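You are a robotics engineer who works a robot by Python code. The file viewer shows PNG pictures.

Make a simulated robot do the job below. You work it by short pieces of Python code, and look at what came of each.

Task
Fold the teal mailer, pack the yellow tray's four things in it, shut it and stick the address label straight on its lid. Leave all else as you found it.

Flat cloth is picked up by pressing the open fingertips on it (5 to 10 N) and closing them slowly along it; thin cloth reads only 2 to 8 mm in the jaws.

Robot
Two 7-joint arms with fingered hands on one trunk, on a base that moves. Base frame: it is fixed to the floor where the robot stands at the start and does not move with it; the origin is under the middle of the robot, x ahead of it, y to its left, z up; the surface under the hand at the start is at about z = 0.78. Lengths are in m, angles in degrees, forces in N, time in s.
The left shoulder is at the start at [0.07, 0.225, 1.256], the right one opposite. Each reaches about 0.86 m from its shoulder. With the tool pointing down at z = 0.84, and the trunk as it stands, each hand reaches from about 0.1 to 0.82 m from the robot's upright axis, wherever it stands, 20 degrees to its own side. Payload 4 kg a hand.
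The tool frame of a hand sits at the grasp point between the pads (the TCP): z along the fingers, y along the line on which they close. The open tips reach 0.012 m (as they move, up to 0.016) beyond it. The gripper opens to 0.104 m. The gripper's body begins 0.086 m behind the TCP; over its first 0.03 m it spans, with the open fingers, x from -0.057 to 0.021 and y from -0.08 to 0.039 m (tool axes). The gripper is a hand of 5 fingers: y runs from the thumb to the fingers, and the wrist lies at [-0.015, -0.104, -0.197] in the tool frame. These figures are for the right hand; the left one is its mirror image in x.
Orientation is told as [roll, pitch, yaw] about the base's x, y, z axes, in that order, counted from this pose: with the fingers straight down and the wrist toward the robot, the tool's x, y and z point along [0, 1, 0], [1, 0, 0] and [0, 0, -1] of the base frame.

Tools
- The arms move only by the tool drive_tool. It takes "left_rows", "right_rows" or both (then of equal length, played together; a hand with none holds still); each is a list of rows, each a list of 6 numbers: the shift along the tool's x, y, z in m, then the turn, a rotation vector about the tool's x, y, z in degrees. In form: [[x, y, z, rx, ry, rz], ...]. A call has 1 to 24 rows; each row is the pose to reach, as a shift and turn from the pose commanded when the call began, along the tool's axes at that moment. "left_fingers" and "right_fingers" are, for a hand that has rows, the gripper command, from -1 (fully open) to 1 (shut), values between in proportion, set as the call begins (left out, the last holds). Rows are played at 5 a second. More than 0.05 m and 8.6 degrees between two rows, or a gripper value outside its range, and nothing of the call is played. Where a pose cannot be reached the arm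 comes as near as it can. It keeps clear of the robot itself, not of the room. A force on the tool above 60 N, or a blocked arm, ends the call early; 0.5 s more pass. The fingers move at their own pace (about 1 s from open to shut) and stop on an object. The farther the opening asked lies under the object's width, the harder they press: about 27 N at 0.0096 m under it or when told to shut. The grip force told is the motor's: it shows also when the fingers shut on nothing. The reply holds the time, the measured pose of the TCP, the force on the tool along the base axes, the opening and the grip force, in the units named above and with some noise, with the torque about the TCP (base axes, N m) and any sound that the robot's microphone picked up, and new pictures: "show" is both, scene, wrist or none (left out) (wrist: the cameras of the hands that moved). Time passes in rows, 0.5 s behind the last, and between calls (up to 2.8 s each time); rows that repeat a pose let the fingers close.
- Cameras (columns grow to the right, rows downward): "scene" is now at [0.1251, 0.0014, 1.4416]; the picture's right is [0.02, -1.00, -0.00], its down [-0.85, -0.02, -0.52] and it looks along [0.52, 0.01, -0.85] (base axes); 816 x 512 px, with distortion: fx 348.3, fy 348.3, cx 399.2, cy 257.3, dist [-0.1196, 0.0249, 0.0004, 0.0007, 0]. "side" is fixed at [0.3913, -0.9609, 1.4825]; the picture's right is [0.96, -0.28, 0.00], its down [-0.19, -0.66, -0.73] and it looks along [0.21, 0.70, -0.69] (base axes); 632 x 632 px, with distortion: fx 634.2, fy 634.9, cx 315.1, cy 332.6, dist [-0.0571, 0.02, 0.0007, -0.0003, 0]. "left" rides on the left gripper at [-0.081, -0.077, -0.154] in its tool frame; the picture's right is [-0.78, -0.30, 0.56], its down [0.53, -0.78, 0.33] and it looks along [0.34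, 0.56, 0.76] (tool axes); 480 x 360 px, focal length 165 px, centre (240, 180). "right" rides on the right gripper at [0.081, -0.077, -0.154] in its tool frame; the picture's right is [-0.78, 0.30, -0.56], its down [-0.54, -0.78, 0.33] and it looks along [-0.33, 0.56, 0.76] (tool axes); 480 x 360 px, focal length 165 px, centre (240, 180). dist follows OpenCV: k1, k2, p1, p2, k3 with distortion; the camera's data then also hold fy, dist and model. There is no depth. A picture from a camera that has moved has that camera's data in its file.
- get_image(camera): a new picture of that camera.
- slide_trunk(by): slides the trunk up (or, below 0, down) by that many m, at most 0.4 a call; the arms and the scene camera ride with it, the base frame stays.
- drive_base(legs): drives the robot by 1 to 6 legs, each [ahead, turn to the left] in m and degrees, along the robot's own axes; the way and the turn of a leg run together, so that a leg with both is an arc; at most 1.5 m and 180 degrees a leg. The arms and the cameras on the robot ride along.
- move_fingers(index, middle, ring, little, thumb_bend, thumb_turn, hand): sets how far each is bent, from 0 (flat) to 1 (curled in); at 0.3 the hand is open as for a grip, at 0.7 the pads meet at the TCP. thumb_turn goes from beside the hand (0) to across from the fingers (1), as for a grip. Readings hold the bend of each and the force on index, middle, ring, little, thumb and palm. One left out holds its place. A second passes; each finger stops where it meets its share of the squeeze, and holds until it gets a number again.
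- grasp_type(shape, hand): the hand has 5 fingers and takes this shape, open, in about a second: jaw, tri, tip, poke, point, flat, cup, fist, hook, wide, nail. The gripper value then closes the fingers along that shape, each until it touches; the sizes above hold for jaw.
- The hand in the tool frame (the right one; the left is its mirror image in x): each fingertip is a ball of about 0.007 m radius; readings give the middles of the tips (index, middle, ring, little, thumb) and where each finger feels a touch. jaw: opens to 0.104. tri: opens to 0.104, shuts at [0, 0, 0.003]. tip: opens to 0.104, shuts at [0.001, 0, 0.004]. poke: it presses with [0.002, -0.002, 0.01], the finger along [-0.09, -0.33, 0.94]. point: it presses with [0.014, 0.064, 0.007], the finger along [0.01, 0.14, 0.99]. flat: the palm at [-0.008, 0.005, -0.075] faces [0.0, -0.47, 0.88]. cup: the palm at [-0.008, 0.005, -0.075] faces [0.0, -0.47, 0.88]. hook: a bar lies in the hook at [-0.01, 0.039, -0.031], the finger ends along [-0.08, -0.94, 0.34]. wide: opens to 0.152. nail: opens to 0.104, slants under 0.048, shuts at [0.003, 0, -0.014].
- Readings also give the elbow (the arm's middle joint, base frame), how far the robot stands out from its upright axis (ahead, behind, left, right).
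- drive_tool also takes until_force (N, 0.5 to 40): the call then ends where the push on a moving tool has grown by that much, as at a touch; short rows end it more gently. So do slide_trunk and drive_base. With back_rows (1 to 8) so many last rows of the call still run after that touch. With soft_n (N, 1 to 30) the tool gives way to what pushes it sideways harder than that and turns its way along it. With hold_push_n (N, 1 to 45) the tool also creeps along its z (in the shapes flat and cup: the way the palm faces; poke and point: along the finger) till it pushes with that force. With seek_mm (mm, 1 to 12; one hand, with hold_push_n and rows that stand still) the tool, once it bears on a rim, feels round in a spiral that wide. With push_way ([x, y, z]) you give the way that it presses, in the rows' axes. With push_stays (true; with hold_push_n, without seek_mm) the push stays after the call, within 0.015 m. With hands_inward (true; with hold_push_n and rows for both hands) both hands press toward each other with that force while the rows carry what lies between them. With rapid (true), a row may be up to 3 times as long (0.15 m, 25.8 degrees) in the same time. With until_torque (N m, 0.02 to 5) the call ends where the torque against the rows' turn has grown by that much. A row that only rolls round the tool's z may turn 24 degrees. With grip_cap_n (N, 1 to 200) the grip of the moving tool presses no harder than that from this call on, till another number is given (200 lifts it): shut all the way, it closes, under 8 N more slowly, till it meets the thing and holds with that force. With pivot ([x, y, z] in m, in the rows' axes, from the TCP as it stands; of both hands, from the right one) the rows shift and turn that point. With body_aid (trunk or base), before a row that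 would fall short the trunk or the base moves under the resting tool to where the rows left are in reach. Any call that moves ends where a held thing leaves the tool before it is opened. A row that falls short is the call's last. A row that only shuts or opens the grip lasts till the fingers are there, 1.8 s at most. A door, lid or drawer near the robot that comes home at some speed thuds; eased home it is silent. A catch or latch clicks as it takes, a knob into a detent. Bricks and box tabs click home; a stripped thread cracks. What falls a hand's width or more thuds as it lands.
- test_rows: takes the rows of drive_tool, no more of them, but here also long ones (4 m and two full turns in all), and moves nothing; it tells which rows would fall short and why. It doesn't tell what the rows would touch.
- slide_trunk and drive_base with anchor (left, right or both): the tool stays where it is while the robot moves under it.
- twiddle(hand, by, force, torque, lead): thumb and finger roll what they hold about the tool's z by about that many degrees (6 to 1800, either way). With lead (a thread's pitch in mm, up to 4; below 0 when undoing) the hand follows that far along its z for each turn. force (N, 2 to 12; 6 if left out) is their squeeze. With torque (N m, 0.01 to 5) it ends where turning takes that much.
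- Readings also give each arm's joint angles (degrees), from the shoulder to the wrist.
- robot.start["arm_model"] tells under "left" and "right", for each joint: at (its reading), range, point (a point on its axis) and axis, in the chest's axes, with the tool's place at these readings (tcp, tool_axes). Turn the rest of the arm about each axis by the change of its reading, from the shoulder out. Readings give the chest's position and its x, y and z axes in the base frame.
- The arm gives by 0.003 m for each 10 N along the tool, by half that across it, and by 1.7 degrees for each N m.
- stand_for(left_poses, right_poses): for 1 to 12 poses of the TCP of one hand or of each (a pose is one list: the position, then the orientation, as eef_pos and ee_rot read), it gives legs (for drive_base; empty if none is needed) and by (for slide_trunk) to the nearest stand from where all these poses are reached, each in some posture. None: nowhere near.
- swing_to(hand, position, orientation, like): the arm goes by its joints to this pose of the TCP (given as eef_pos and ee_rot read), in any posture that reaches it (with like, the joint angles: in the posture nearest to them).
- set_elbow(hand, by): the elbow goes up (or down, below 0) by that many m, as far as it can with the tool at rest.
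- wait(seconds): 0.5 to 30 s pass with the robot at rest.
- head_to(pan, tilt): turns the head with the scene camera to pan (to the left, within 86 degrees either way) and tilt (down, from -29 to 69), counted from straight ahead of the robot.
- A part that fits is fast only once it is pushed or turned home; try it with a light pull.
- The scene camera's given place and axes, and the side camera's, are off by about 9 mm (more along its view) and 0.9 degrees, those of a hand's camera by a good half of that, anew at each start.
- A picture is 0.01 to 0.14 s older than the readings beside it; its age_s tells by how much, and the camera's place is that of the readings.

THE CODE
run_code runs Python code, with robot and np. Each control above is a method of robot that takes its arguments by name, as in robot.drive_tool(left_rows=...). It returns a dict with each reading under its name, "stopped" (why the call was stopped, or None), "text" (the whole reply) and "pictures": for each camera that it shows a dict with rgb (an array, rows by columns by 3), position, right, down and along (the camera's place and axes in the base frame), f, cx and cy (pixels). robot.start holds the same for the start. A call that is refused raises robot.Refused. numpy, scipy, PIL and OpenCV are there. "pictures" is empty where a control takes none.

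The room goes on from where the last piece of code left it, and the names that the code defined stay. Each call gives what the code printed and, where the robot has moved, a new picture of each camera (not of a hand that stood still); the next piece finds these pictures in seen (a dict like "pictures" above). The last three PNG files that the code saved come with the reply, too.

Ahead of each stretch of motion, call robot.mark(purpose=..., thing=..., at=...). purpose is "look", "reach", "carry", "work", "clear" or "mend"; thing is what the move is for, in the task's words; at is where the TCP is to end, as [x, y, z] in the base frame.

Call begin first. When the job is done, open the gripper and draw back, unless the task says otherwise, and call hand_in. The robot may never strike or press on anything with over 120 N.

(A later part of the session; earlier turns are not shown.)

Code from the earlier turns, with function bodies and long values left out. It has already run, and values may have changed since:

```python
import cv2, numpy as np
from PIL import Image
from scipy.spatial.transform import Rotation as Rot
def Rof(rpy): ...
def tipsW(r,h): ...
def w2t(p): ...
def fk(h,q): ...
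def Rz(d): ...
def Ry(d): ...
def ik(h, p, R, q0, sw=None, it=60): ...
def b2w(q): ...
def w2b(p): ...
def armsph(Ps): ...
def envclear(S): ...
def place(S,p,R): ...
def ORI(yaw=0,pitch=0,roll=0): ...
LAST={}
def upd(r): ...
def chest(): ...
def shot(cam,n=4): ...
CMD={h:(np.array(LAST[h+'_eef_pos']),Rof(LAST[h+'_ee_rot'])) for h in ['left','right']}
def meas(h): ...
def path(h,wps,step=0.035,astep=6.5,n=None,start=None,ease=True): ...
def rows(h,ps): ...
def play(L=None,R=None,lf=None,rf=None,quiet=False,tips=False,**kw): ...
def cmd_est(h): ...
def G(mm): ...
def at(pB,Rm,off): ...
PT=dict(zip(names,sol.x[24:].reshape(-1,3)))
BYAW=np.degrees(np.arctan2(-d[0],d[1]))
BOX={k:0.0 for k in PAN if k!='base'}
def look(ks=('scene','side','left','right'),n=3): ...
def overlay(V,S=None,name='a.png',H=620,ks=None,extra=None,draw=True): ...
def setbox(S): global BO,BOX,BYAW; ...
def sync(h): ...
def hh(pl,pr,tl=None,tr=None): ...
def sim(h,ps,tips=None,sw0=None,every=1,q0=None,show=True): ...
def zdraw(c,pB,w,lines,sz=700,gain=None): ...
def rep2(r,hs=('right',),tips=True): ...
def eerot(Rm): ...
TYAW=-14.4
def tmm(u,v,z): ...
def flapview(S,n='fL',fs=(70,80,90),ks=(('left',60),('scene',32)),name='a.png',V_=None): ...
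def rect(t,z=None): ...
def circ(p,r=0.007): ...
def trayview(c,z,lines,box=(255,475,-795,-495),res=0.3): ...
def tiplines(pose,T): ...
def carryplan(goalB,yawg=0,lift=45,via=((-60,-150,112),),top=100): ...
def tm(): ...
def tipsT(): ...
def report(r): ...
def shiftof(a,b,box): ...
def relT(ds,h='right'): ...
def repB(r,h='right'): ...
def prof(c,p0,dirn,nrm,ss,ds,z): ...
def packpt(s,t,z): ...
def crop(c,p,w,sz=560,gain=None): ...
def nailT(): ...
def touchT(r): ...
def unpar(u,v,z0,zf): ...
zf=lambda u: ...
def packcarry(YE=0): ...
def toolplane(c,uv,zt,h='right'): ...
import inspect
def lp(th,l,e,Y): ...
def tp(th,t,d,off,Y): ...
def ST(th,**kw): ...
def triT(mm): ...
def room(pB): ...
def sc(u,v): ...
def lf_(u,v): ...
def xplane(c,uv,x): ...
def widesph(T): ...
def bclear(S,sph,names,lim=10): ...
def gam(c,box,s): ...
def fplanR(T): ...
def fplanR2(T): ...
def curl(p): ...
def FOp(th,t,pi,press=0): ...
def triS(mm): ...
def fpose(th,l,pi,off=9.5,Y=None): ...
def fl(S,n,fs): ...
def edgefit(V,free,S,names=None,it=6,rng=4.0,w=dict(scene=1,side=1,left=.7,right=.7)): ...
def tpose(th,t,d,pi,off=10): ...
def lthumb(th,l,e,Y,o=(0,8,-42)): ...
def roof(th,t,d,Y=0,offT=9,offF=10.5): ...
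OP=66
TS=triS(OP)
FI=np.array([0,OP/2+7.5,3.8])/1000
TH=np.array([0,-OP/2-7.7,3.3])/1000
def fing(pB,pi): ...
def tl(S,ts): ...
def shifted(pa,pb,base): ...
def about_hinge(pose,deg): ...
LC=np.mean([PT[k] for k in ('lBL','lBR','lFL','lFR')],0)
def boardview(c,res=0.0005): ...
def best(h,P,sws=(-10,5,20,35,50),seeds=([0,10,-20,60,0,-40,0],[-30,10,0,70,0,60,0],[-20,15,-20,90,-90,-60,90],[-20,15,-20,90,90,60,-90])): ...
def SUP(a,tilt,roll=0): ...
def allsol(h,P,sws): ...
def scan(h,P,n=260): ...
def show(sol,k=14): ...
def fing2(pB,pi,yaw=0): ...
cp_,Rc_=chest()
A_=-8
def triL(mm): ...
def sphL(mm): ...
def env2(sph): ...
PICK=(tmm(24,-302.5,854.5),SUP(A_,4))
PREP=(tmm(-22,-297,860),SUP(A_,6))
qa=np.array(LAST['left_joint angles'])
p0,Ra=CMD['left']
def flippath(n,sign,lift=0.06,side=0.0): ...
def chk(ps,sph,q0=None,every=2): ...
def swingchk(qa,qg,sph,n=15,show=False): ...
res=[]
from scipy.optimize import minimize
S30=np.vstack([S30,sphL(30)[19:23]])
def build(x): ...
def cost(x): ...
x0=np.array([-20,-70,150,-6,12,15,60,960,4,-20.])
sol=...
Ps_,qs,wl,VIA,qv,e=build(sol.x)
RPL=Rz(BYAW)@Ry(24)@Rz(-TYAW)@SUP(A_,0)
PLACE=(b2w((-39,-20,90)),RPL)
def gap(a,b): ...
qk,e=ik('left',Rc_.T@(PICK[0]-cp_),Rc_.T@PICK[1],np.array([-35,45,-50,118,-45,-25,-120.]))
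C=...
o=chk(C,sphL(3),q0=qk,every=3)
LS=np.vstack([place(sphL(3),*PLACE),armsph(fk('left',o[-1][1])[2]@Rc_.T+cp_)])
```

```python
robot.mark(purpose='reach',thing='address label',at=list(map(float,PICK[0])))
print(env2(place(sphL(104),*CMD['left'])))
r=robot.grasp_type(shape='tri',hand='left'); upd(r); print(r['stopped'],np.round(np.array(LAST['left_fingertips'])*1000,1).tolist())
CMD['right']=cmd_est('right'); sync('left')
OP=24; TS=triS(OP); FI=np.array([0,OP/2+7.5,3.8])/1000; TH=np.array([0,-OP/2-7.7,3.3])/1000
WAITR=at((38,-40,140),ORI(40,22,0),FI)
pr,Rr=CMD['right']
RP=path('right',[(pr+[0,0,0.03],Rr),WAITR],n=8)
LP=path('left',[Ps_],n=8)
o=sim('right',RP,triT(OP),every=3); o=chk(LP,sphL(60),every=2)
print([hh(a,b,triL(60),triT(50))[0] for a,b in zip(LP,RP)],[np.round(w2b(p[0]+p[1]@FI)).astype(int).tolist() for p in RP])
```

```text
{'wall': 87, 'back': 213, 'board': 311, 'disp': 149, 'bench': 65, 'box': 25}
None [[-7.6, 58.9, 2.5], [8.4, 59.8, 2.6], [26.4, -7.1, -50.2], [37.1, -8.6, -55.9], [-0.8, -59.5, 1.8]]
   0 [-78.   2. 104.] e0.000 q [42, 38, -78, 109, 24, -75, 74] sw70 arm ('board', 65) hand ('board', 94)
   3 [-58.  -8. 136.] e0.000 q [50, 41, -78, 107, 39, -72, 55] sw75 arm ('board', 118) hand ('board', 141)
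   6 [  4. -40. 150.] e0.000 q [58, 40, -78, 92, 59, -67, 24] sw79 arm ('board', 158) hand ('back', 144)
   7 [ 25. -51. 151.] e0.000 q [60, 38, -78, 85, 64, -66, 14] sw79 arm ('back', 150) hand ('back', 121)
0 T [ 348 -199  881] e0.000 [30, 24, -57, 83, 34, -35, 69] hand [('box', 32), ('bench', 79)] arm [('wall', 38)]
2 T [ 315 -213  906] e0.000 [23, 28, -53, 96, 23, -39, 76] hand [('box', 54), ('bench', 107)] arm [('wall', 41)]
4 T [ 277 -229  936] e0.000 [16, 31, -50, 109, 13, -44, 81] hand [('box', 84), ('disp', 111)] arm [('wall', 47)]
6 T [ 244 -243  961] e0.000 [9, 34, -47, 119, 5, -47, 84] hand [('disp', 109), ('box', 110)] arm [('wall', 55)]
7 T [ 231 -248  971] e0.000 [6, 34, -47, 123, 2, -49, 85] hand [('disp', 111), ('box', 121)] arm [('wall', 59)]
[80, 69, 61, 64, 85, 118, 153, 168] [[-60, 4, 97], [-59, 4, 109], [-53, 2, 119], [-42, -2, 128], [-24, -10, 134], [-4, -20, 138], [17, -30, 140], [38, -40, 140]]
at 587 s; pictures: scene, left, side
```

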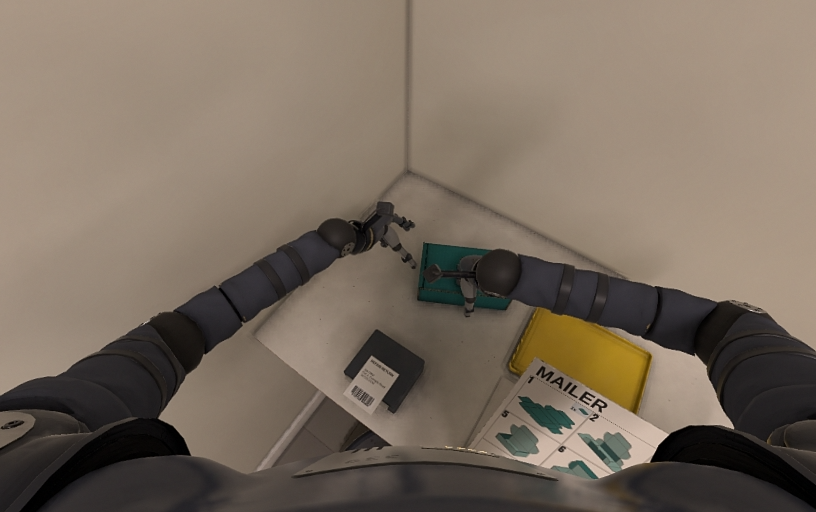

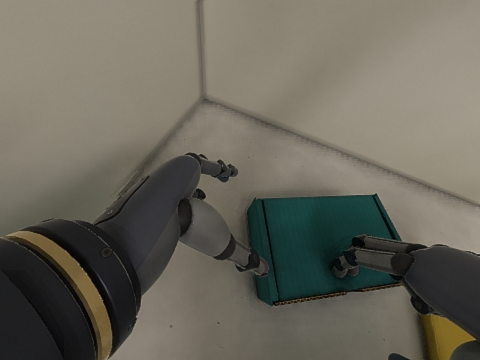

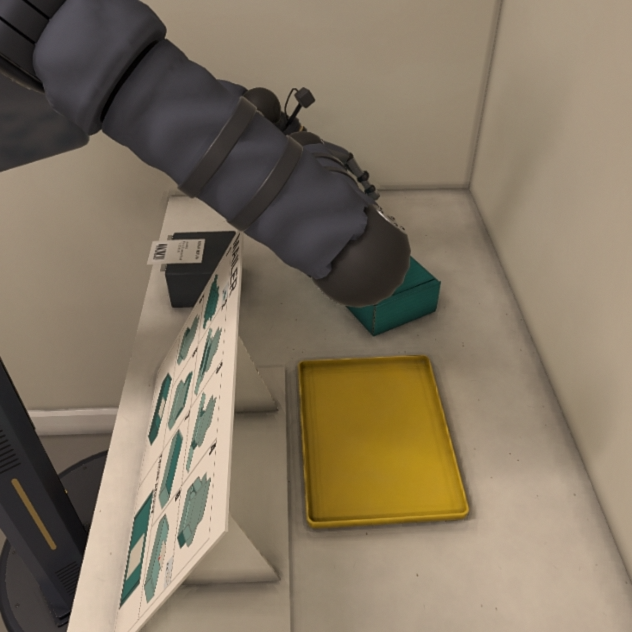

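```python
r=play(L=LP,R=RP,lf=G(32),grip_cap_n=30,quiet=True); repB(r,'right'); repB(r,'left'); print(LAST['left_joint angles'])
V=look(n=6)
S=edgefit(V,['x','y','yaw'],BOX)
overlay(V,S)
Image.fromarray(np.hstack([crop(V['right'],b2w((-20,0,60)),85,700),crop(V['scene'],b2w((0,0,60)),58,700)])).save('b.png')
```

```text
t 588.9 stop None  [] 
  TCP B [ 25.1 -50.6 150.7] ypr [40.2 22.6  0.5] F [-0.03  0.31  0.  ] w 0.0667 grip 0.1 ff [0.1, 0.0, 0.0, 0.0, 0.0, 0.1] sw 79 ('back', 149) 
  tips B [[46.6, -20.3, 131.4], [57.8, -34.8, 131.3], [-4.9, -76.0, 164.0]] 
  touch []
t 588.9 stop None  [] 
  TCP B [-106.   140.6  193.8] ypr [ 14.6  -3.7 -42.4] F [-0.35 -0.64 -0.2 ] w 0.0305 grip 0.0 ff [0.0, 0.0, 0.1, 0.1, 0.1, 0.1] sw 42 ('wall', 58) 
  tips B [[-81.7, 138.2, 197.5], [-84.4, 150.4, 185.6], [-127.6, 133.1, 190.3]] 
  touch []
[7.1, 34.7, -46.9, 123.1, 2.2, -48.7, 85.6]
fit {'x': 723.1, 'y': -161.2, 'yaw': 12.9} sd [0.2 0.2 0.2] rms 0.055
at 589 s; pictures: scene, right, left, side, a.png, b.png
```

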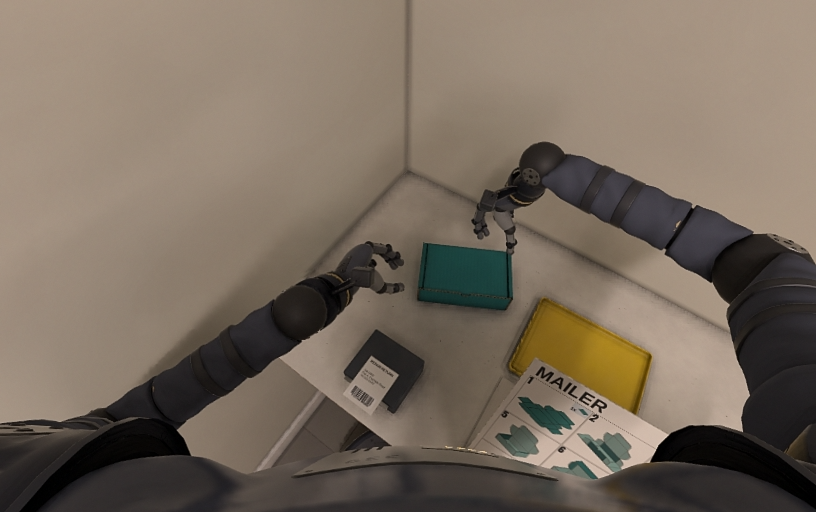

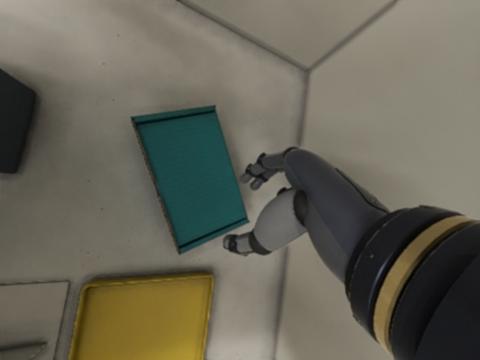

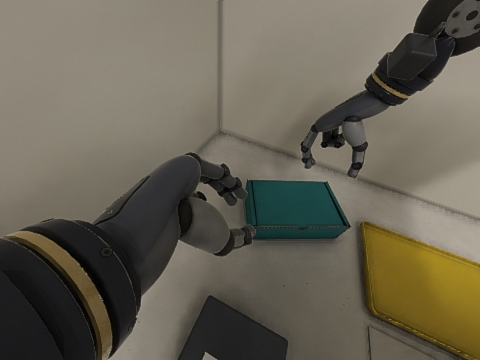

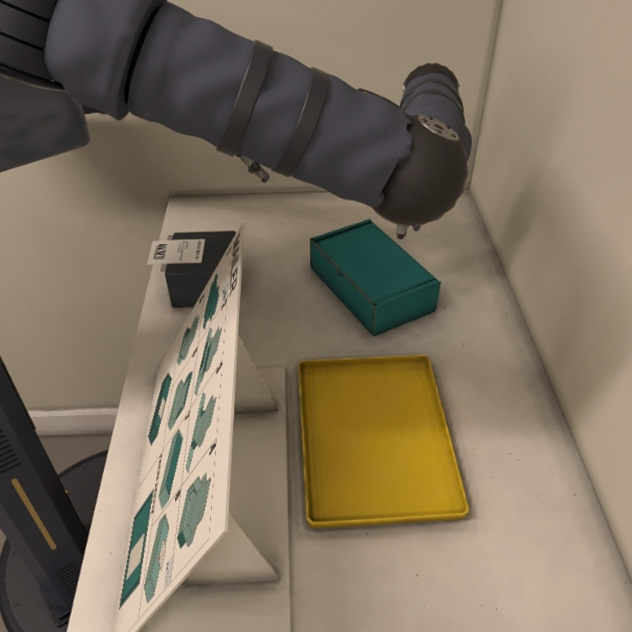

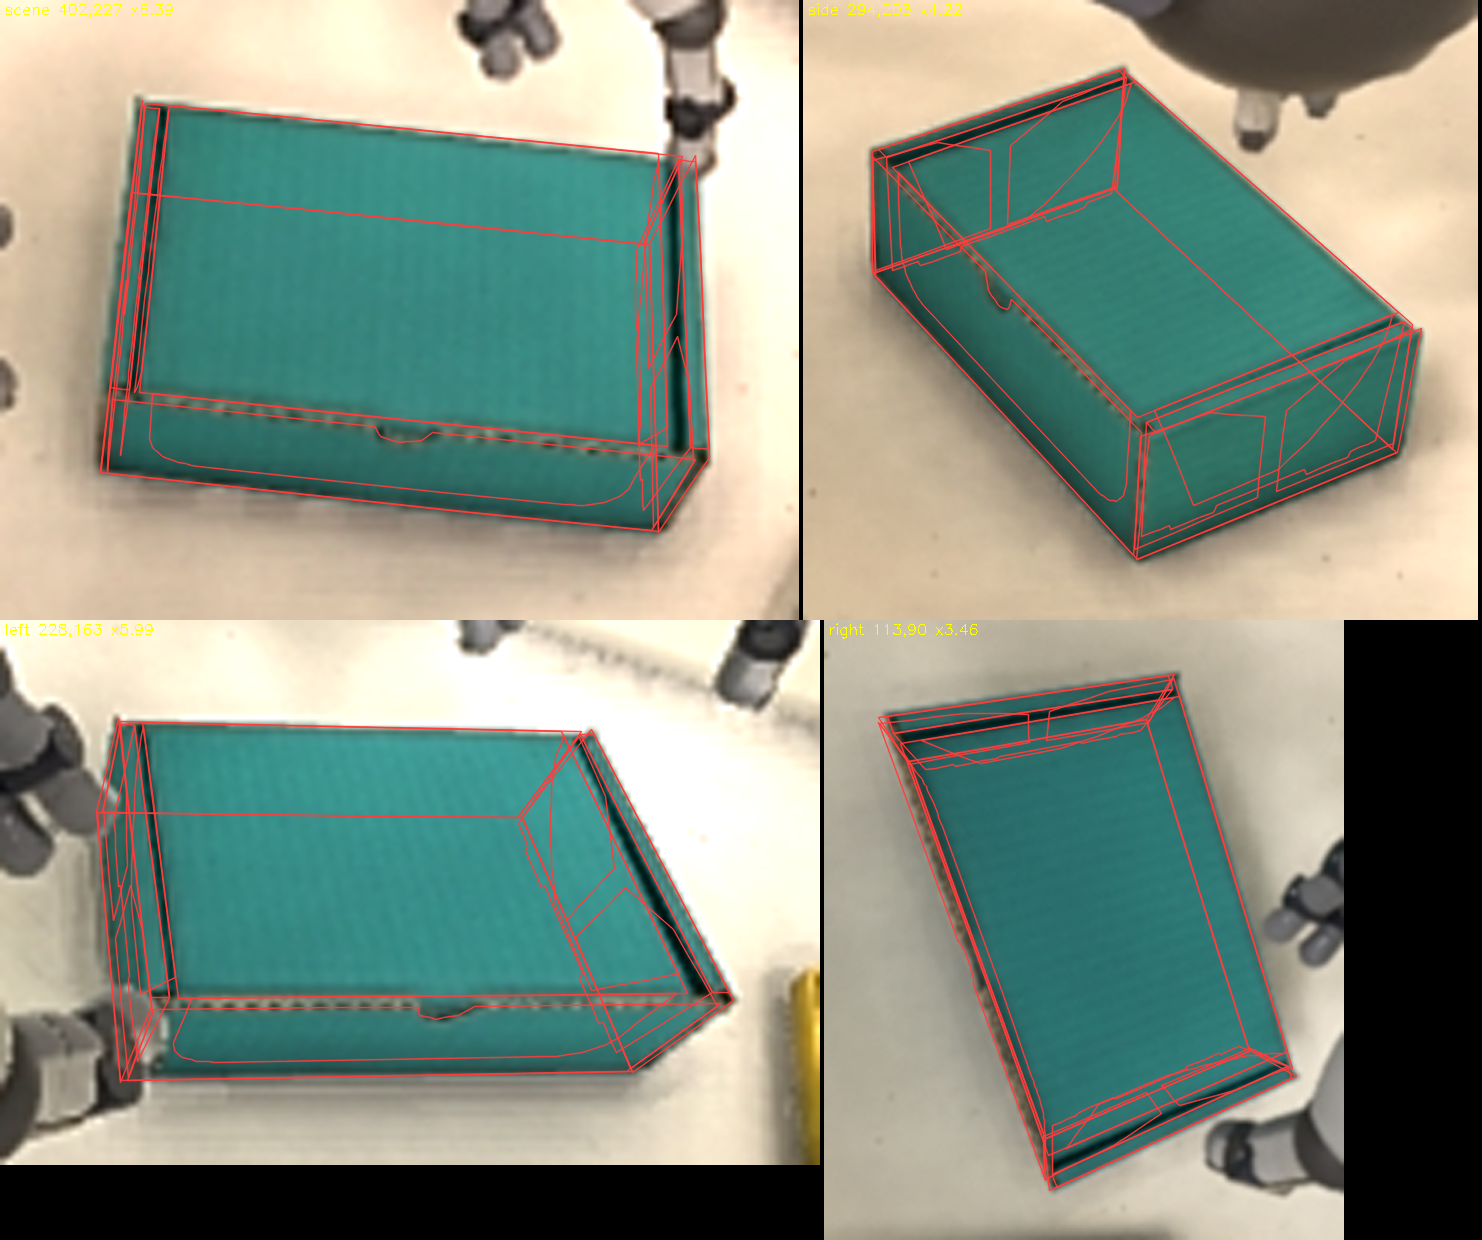

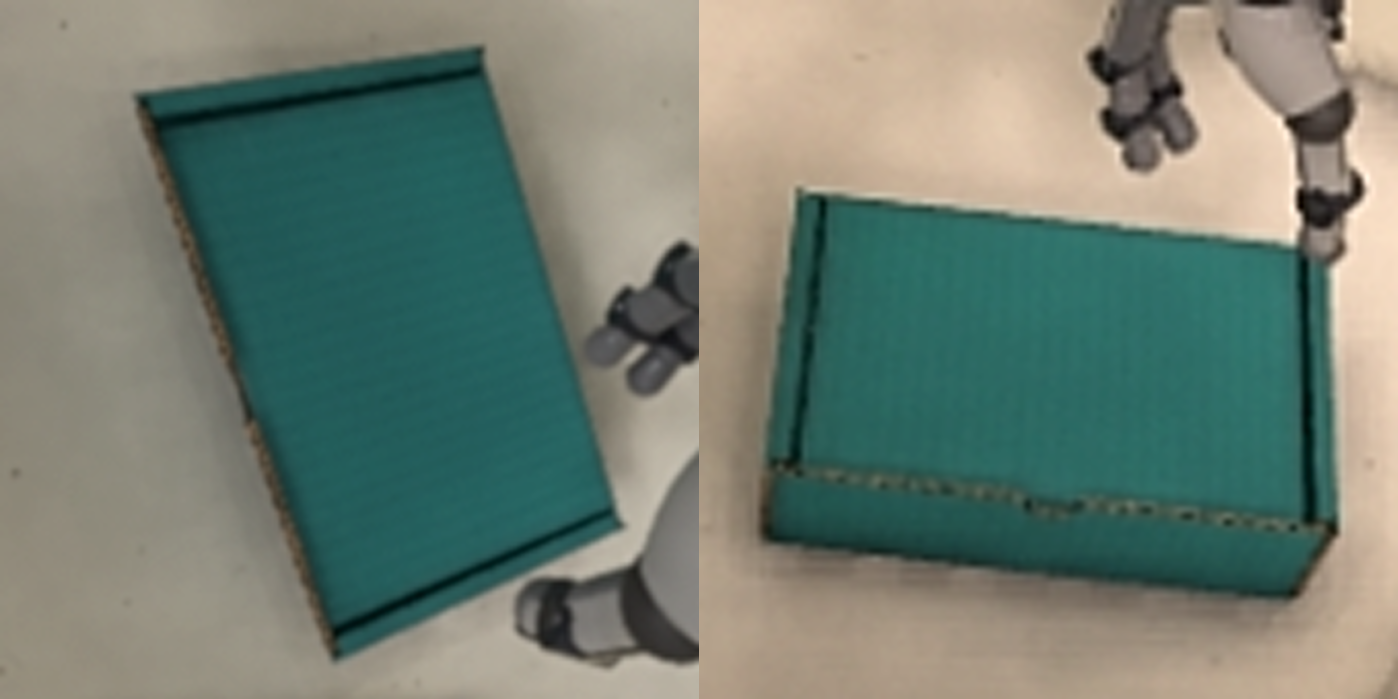

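```python
setbox(dict(S,lid=91.5)); cp_,Rc_=chest(); qs=np.array(LAST['left_joint angles'])
VIA=(tmm(92,-293,958),SUP(A_,7))
qv,e=ik('left',Rc_.T@(VIA[0]-cp_),Rc_.T@VIA[1],np.array([-20,45,-50,137,-12,-47,-150.])); print(np.round(qv),e,swingchk(qs,qv,sphL(31)))
DOWN=path('left',[(tmm(10,-295,925),SUP(A_,7)),(tmm(-22,-297,880),SUP(A_,6)),(tmm(-20,-297,859),SUP(A_,5))],start=VIA,step=0.03)
o=chk(DOWN,sphL(31),q0=qv,every=1)
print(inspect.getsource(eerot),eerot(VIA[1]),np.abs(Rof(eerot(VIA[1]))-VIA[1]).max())
```

```text
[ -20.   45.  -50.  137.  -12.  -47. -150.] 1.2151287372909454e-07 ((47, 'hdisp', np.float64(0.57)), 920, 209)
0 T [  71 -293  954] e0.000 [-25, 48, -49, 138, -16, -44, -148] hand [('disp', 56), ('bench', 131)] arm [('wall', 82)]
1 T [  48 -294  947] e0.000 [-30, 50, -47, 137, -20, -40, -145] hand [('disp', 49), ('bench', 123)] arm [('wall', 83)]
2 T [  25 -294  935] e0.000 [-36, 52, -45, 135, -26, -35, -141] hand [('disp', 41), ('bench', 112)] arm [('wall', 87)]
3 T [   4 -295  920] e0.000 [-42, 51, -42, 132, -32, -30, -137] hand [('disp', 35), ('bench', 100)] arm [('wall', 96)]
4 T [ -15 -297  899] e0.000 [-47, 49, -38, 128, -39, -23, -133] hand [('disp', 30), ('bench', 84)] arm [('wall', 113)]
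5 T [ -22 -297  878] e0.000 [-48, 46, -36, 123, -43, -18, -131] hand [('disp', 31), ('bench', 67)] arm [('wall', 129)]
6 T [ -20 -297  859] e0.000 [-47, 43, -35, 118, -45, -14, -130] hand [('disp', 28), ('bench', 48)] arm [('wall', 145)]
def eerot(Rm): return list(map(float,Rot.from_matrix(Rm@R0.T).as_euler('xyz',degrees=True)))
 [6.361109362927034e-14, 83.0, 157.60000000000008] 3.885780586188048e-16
at 589 s; pictures: none, as the robot has not moved
```

```python
qv,e=ik('left',Rc_.T@(VIA[0]-cp_),Rc_.T@VIA[1],np.array([-13,48,-57,137,-15,-49,-144.])); w=swingchk(qs,qv,sphL(31)); print(np.round(qv),e,w)
assert w[0][0]>35
robot.mark(purpose='reach',thing='address label',at=list(map(float,PICK[0])))
r=robot.swing_to(hand='left',position=list(map(float,VIA[0])),orientation=eerot(VIA[1]),like=list(map(float,qv))); rep2(r,('left',),tips=False)
sync('left')
print(np.round(w2t(CMD['left'][0])*1000,1),np.degrees(Rot.from_matrix(CMD['left'][1].T@VIA[1]).magnitude()))
DOWN=path('left',[(tmm(10,-295,925),SUP(A_,7)),(tmm(-20,-297,880),SUP(A_,6)),(tmm(-14,-299,858),SUP(A_,5))],step=0.03)
o=chk(DOWN,sphL(31),every=2)
print(robot.test_rows(left_rows=rows('left',DOWN+[PICK]))['text'])
```

```text
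[ -14.   48.  -57.  137.  -15.  -48. -143.] 6.493485593910161e-07 ((48, 'hdisp', np.float64(0.5)), 921, 207)
t 593.7 stopped None
  left B [-251.5  167.1  177.4] rot [1.7, 82.9, 159.6] FB [1.09 0.26 0.4 ] w 0.0305 ff [0.0, 0.1, 0.1, 0.0, 0.1, 0.0] q [-13.0, 49.0, -58.5, 137.5, -15.2, -48.8, -141.6] sw 36 ('wall', 54)
    bend [0.58, 0.58, 0.95, 0.96, 0.59, 1.0] touch B []
[  91.1 -292.1  957.4] 0.38910782597799326
0 T [  70 -293  954] e0.000 [-18, 52, -58, 138, -20, -46, -139] hand [('disp', 55), ('bench', 130)] arm [('wall', 54)]
2 T [  24 -294  935] e0.000 [-28, 56, -55, 136, -32, -38, -131] hand [('disp', 41), ('bench', 112)] arm [('wall', 57)]
4 T [ -14 -297  898] e0.000 [-38, 55, -50, 128, -48, -29, -119] hand [('disp', 29), ('bench', 82)] arm [('wall', 75)]
6 T [ -14 -299  858] e0.000 [-38, 49, -47, 118, -55, -22, -114] hand [('disp', 22), ('bench', 44)] arm [('wall', 103)]
every row is in reach
left fingertips at the last pose, as now bent (base frame): [[0.379, -0.042, 0.832], [0.373, -0.058, 0.832], [0.314, -0.05, 0.866], [0.303, -0.059, 0.867], [0.378, -0.05, 0.878]]
at 594 s; pictures: scene, left, side
```

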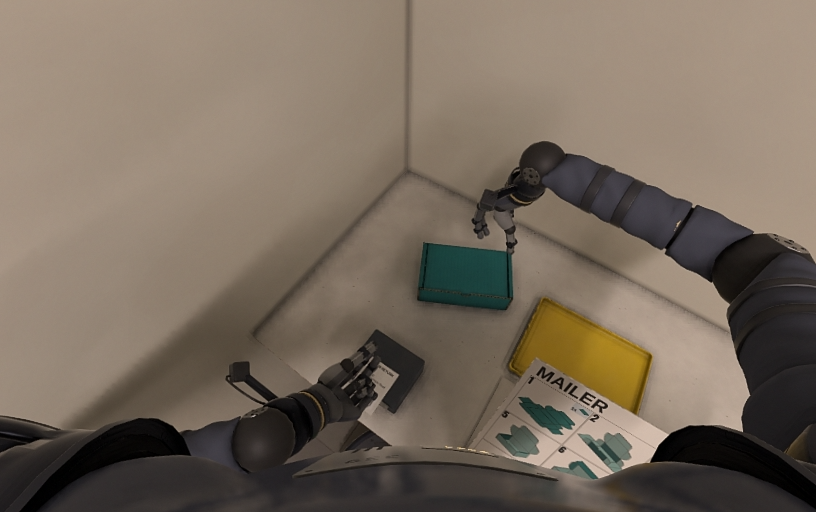

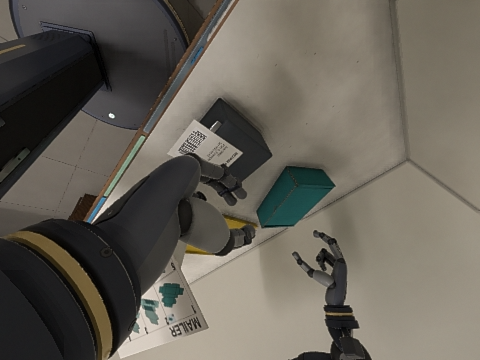

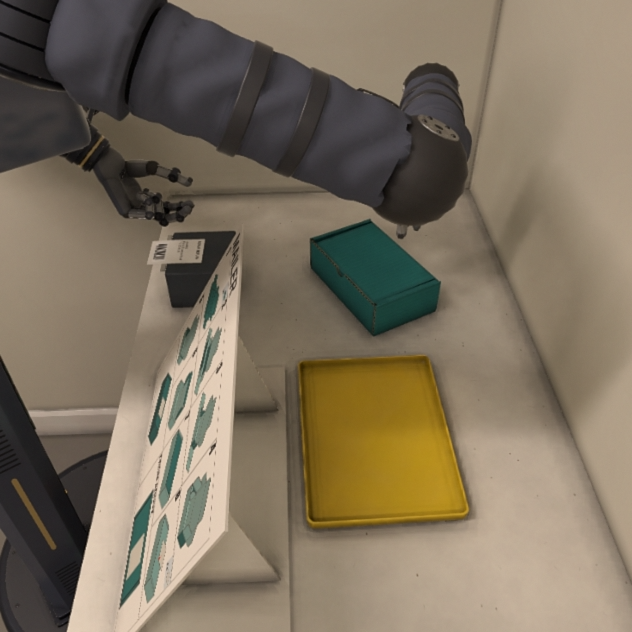

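```python
r=play(L=DOWN,quiet=True); rep2(r,('left',),tips=False); print(np.round(w2t(meas('left')[0])*1000,1),np.round(w2t(tipsW(LAST,'left'))*1000,1)[[0,1,4]])
cl=shot('left',10); cs=shot('side',10); csc=shot('scene',10)
LQ=np.array([PT[k] for k in ('lFL','lBL','lBR','lFR','lFL')])
def zd(c,pw,w,lines,sz=600,gain=1.4): return zdraw(c,w2b(pw),w,lines,sz=sz,gain=gain)[:sz-2,:2*sz-4]
Image.fromarray(np.vstack([zd(cl,LC,60,[(LQ,(255,0,0))]),zd(cs,LC+[-0.03,0,0],45,[(LQ,(255,0,0))])])).save('a.png')
```

```text
t 595.5 stopped None
  left B [-349.7  208.3   77. ] rot [-2.5, 85.2, 154.8] FB [-0.38 -0.32 -0.4 ] w 0.0305 ff [0.0, 0.1, 0.0, 0.0, 0.0, 0.0] q [-38.7, 48.6, -46.5, 117.9, -56.0, -21.4, -113.8] sw -132 ('wall', 104)
  EXTRA ["left joints allow a turn about the tool's z of: [160.0, -360.0]"]
    bend [0.58, 0.58, 0.95, 0.96, 0.59, 1.0] touch B []
[ -15.  -300.7  857. ] [[ -11.7 -293.2  833.7]
 [ -13.8 -310.4  833.9]
 [ -10.4 -301.4  879.7]]
at 595 s; pictures: scene, left, side, a.png
```

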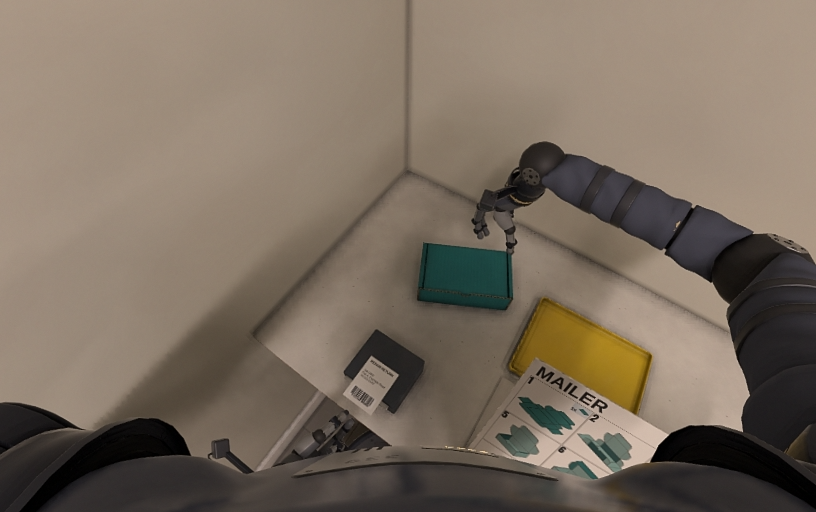

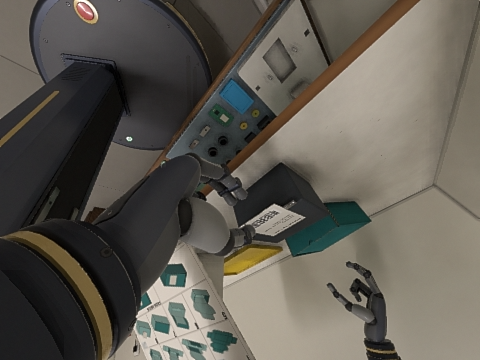

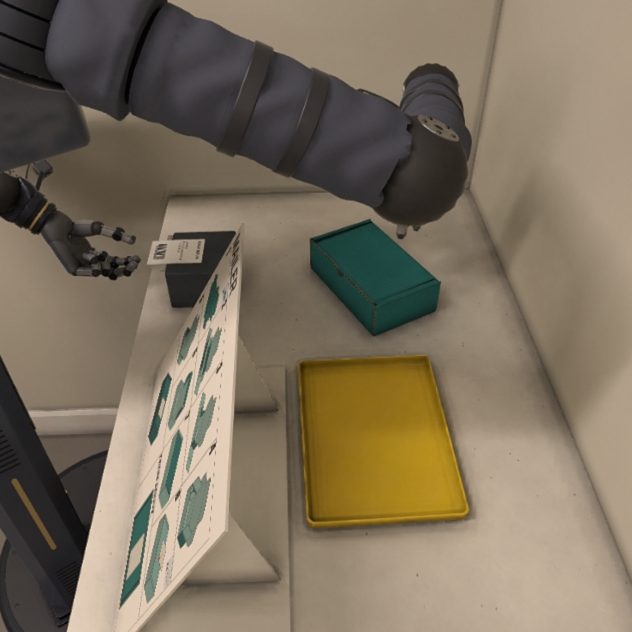

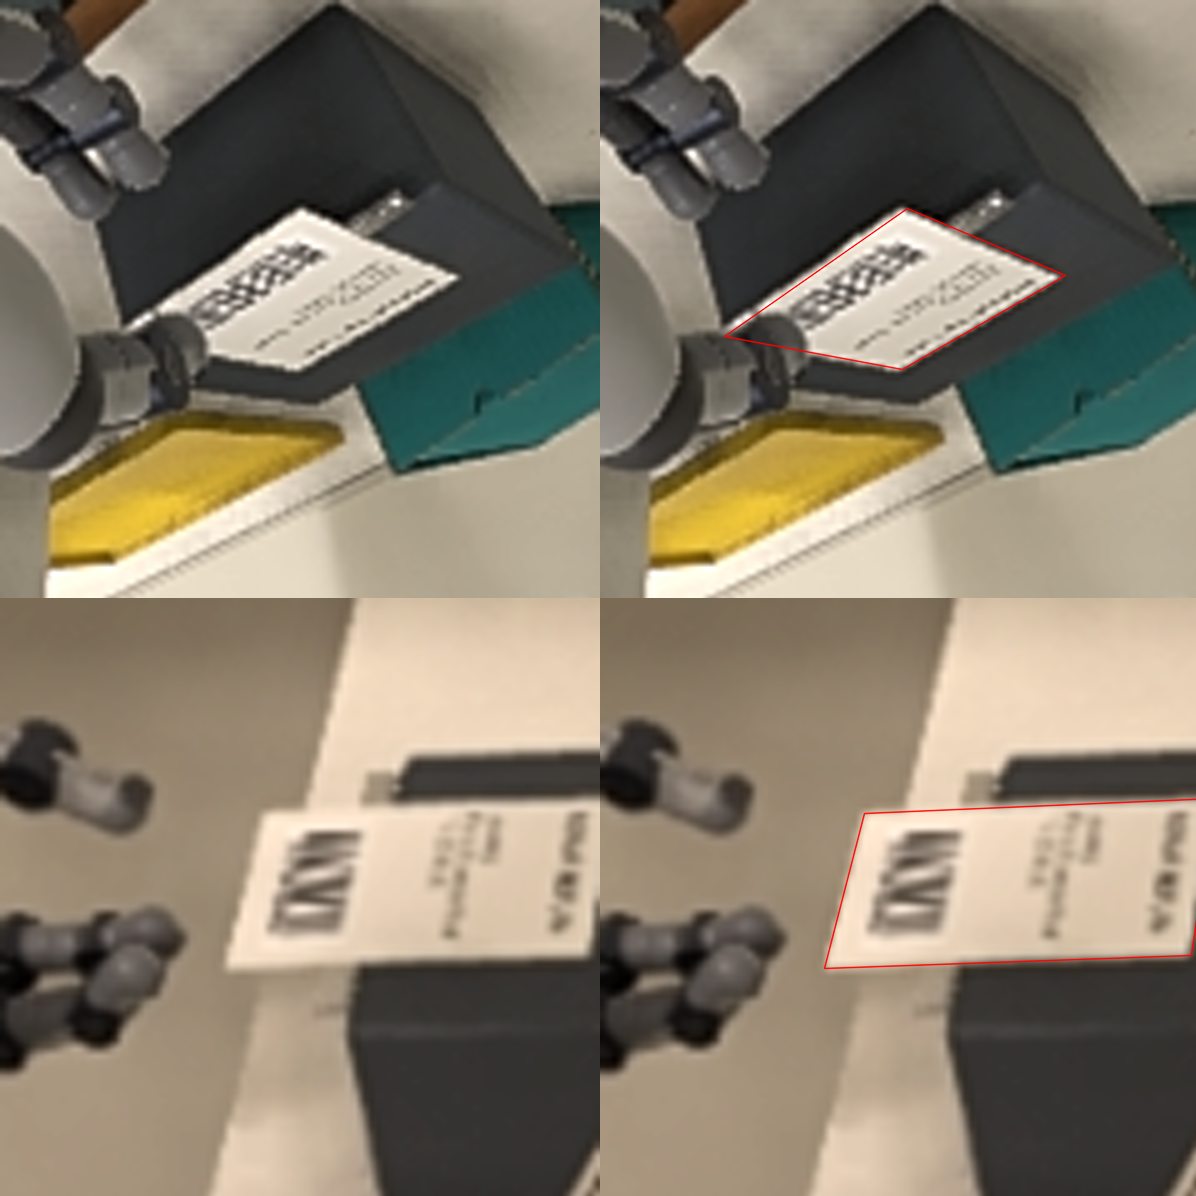

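```python
print(BOX, BYAW, TYAW, A_)
print(PICK)
print({k:np.round(w2t(PT[k])*1000,1) for k in ['lBL','lBR','lFL','lFR']})
```

```text
{'F': 89, 'B': 90, 'lid': 91.5, 'tuck': 90, 'eBL': 90, 'eFL': 90, 'oL': 91.26750968627675, 'sL': 90, 'iL': 90, 'fL': 88, 'eBR': 90, 'eFR': 90, 'oR': 88.29304646628835, 'sR': 90, 'iR': 90, 'fR': 86.5, 'x': 723.1352359671868, 'y': -161.18365944653956, 'yaw': 12.93740348400461, 'tilt': 0} 12.93740348400461 -14.4 -8
(array([ 0.3730173 , -0.04796496,  0.8545    ]), array([[-3.81070376e-01, -6.44930711e-02,  9.22293886e-01],
       [-9.24546034e-01,  2.65821257e-02, -3.80142108e-01],
       [ 1.22166362e-16, -9.97564050e-01, -6.97564737e-02]]))
{'lBL': array([ 109.2, -269. ,  855.1]), 'lBR': array([ 109.4, -336. ,  855. ]), 'lFL': array([  18.9, -269.2,  853.8]), 'lFR': array([  19.1, -335.9,  854.5])}
at 595 s; pictures: none, as the robot has not moved
```

```python
from PIL import Image
V=look()
Image.fromarray(V['left']['rgb'].astype(np.uint8)).resize((960,720),Image.LANCZOS).save('a.png')
Image.fromarray(V['scene']['rgb'].astype(np.uint8)).resize((1224,768),Image.LANCZOS).save('b.png')
Image.fromarray(V['side']['rgb'].astype(np.uint8)).resize((948,948),Image.LANCZOS).save('c.png')
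print(np.round(w2t(tipsW(LAST,'left'))*1000,1))
print(LAST['left_fingertips'])
```

```text
[[ -11.7 -293.2  833.7]
 [ -13.8 -310.4  833.9]
 [ -72.8 -317.3  868.9]
 [ -81.2 -328.9  868.9]
 [ -10.4 -301.4  879.7]]
[[-0.0078, 0.0231, 0.0041], [0.0095, 0.0228, 0.0045], [0.0248, -0.0074, -0.0556], [0.0374, -0.0069, -0.0622], [0.0, -0.023, 0.0027]]
at 595 s; pictures: a.png, b.png, c.png
```

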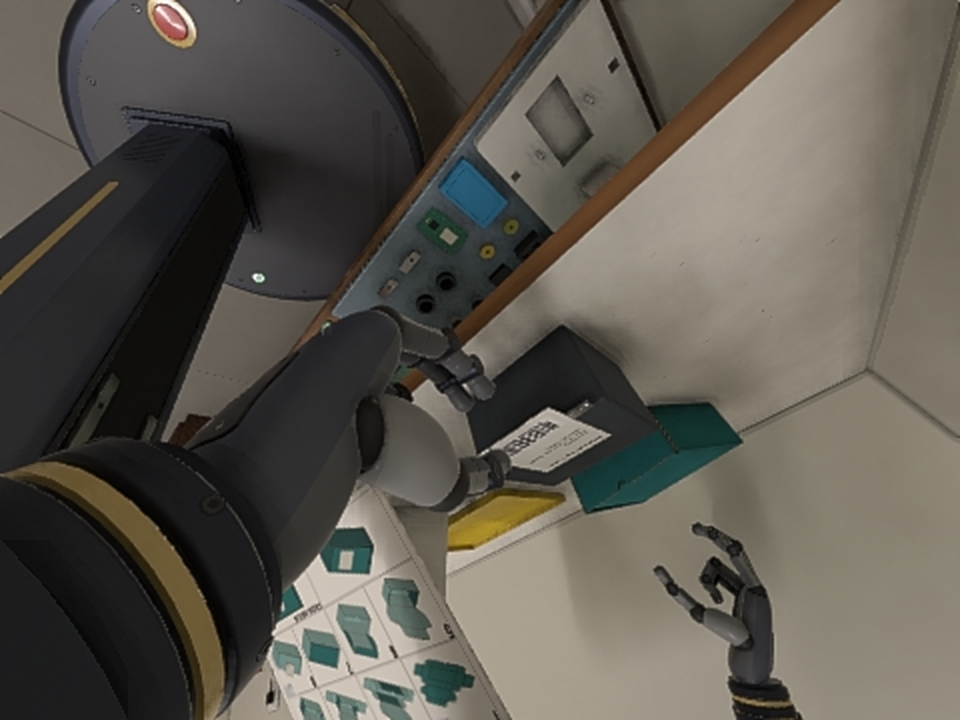

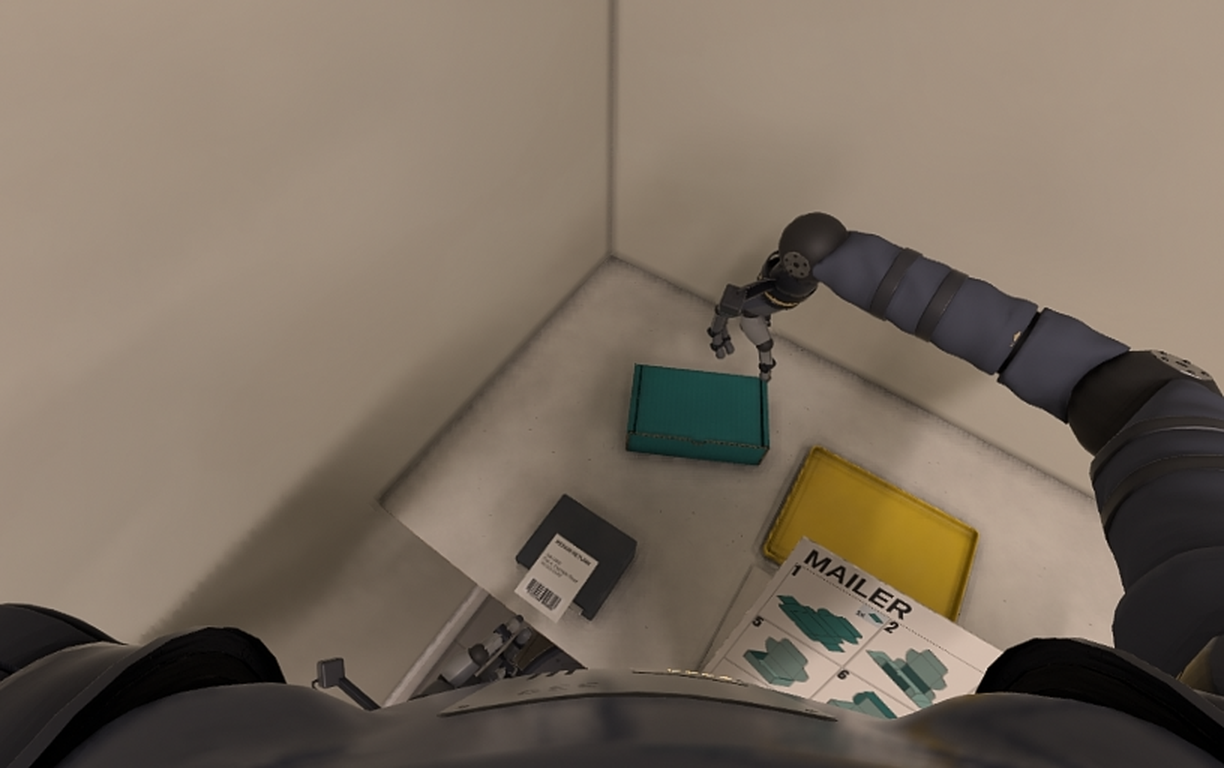

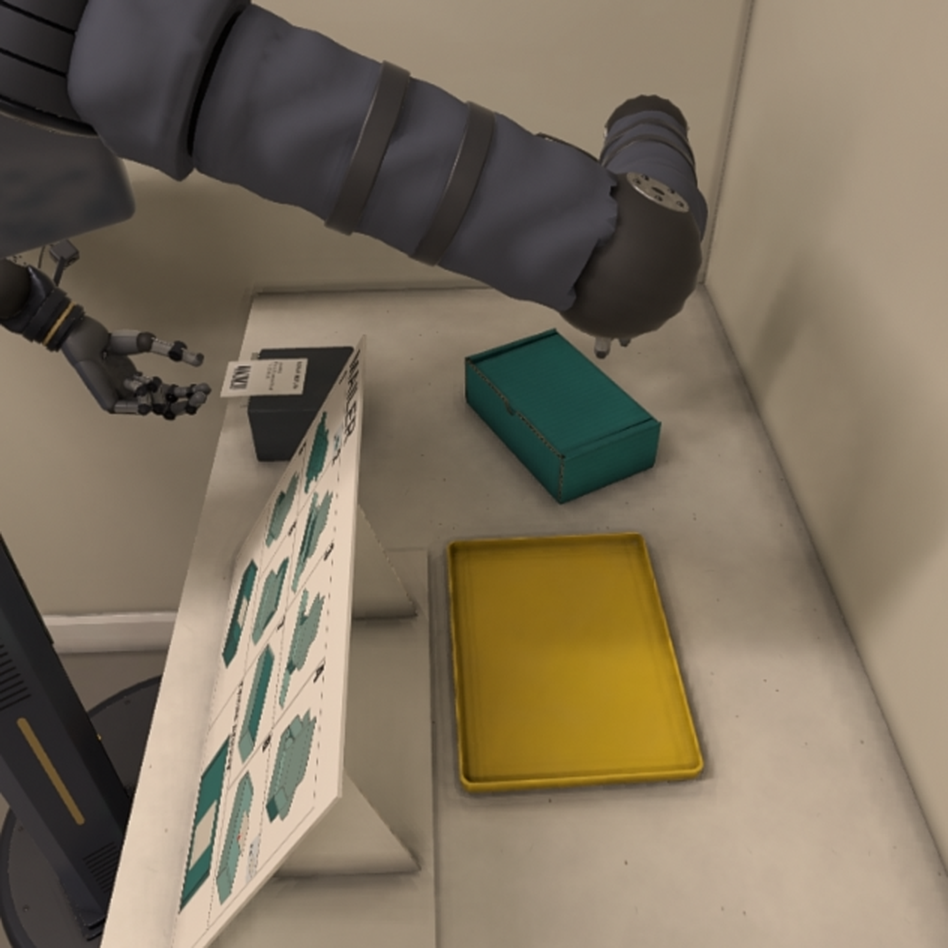

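```python
print(np.round(w2t(CMD['left'][0])*1000,1), np.round(w2t(meas('left')[0])*1000,1))
dL=CMD['left'][0]-meas('left')[0]
PICK=(tmm(25.5,-302.5,854.5),SUP(-8,4))
ps=path('left',[(PICK[0]+dL*0.7,PICK[1])],step=0.012)
print(len(ps)); o=chk(ps,sphL(30),every=1)
robot.mark(purpose='reach',thing='address label',at=PICK[0].tolist())
r=play(L=ps,quiet=True); print(r['text'][:1500])
print(np.round(w2t(meas('left')[0])*1000,1)); print(np.round(w2t(tipsW(LAST,'left'))*1000,1))
V=look()
pc=tmm(35,-302,854)
Image.fromarray(np.hstack([crop(V['left'],pc,60,600),crop(V['side'],pc,50,600),crop(V['scene'],pc,50,600)])).save('a.png')
```

```text
[ -14. -299.  858.] [ -15.  -300.7  857. ]
5
0 T [  -7 -299  858] e0.000 [-37, 48, -48, 118, -54, -22, -115] hand [('disp', 16), ('bench', 41)] arm [('wall', 103)]
1 T [   1 -300  857] e0.000 [-35, 48, -49, 118, -52, -23, -117] hand [('disp', 7), ('bench', 38)] arm [('wall', 102)]
2 T [  11 -300  856] e0.000 [-33, 47, -50, 118, -49, -24, -118] hand [('disp', -2), ('bench', 35)] arm [('wall', 101)]
3 T [  19 -301  856] e0.000 [-31, 47, -51, 117, -48, -24, -119] hand [('disp', -10), ('bench', 33)] arm [('wall', 100)]
4 T [  26 -301  855] e0.000 [-29, 46, -52, 117, -46, -25, -120] hand [('disp', -17), ('bench', 30)] arm [('wall', 99)]
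time: 596.8
left_eef_pos: [0.3763, -0.0488, 0.8565]
left_ee_rot: [-3.1, 85.9, 154.2]
left_contact_force: [0.6, 0.2, 1.2]
left_moment: [0.02, 0.01, -0.01]
left_grip_width: 0.0305
left_finger_force: 0.0
left_shape: tri
left_bend: [0.58, 0.58, 0.95, 0.96, 0.59, 1.0]
left_finger forces: [0.1, 0.0, 0.0, 0.1, 0.0, 0.1]
left_fingertips: [[-0.0078, 0.0231, 0.0041], [0.0095, 0.0228, 0.0045], [0.0248, -0.0074, -0.0556], [0.0374, -0.0069, -0.0622], [0.0, -0.023, 0.0027]]
left_joint angles: [-28.6, 46.6, -53.0, 117.3, -45.7, -25.2, -121.0]
left_elbow: [0.0082, 0.2048, 1.1283]
right_eef_pos: [0.7591, -0.2057, 0.9294]
right_ee_rot: [0.3, 22.6, 52.7]
right_contact_force: [1.0, -0.2, 1.0]
right_moment: [0.0, 0.01, 0.0]
right_grip_width: 0.0667
right_finger_force: 0.1
right_shape: tri
right_bend: [0.45, 0.45, 0.95, 0.96, 0.44, 0.99]
right_finger forces: [0.0, 0.0, 0.0, 0.1, 0.1, 0.1]
right_fingertips: [[0.0093, 0.0406, 0.0041], [-0.009, 0.0399, 0.0043], [-0.0251, -0.0077, -0.0567], [-0.0359, -0.0083, -0.0617], [0.0, -0.0414, 0.0028]]
right_joint angles: [59.1, 37.8, -76.7, 84.8, 63.5, -67.5, 13.2]
right_elbow: [0.6141, -0.5016, 1.2058]
left joints allow a turn about the tool's z of: [160.0, -360.0]
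trunk travel left (down, up): [-0.837, 0.103]
robot x, y, heading: [0.1902, -0.2122, 19.2]
stands out: [0.62, 0.27, 0.531, 0.487]
chest position: [0.1891, -0.2115, 1.3414]
chest axes: [[0.9449, 0.3274, -0.0001], [-0.3274, 0.9449, 0.0], [0.0001, 0.0, 1.0]]
head pan, tilt: [1.1, 58.6]
[  27.4 -302.5  856.5]
[[  30.9 -295.   833.2]
 [  28.9 -312.2  833.4]
 [ -30.6 -319.1  867.8]
 [ -38.9 -330.6  867.7]
 [  31.7 -303.2  879.2]]
at 597 s; pictures: scene, left, side, a.png
```

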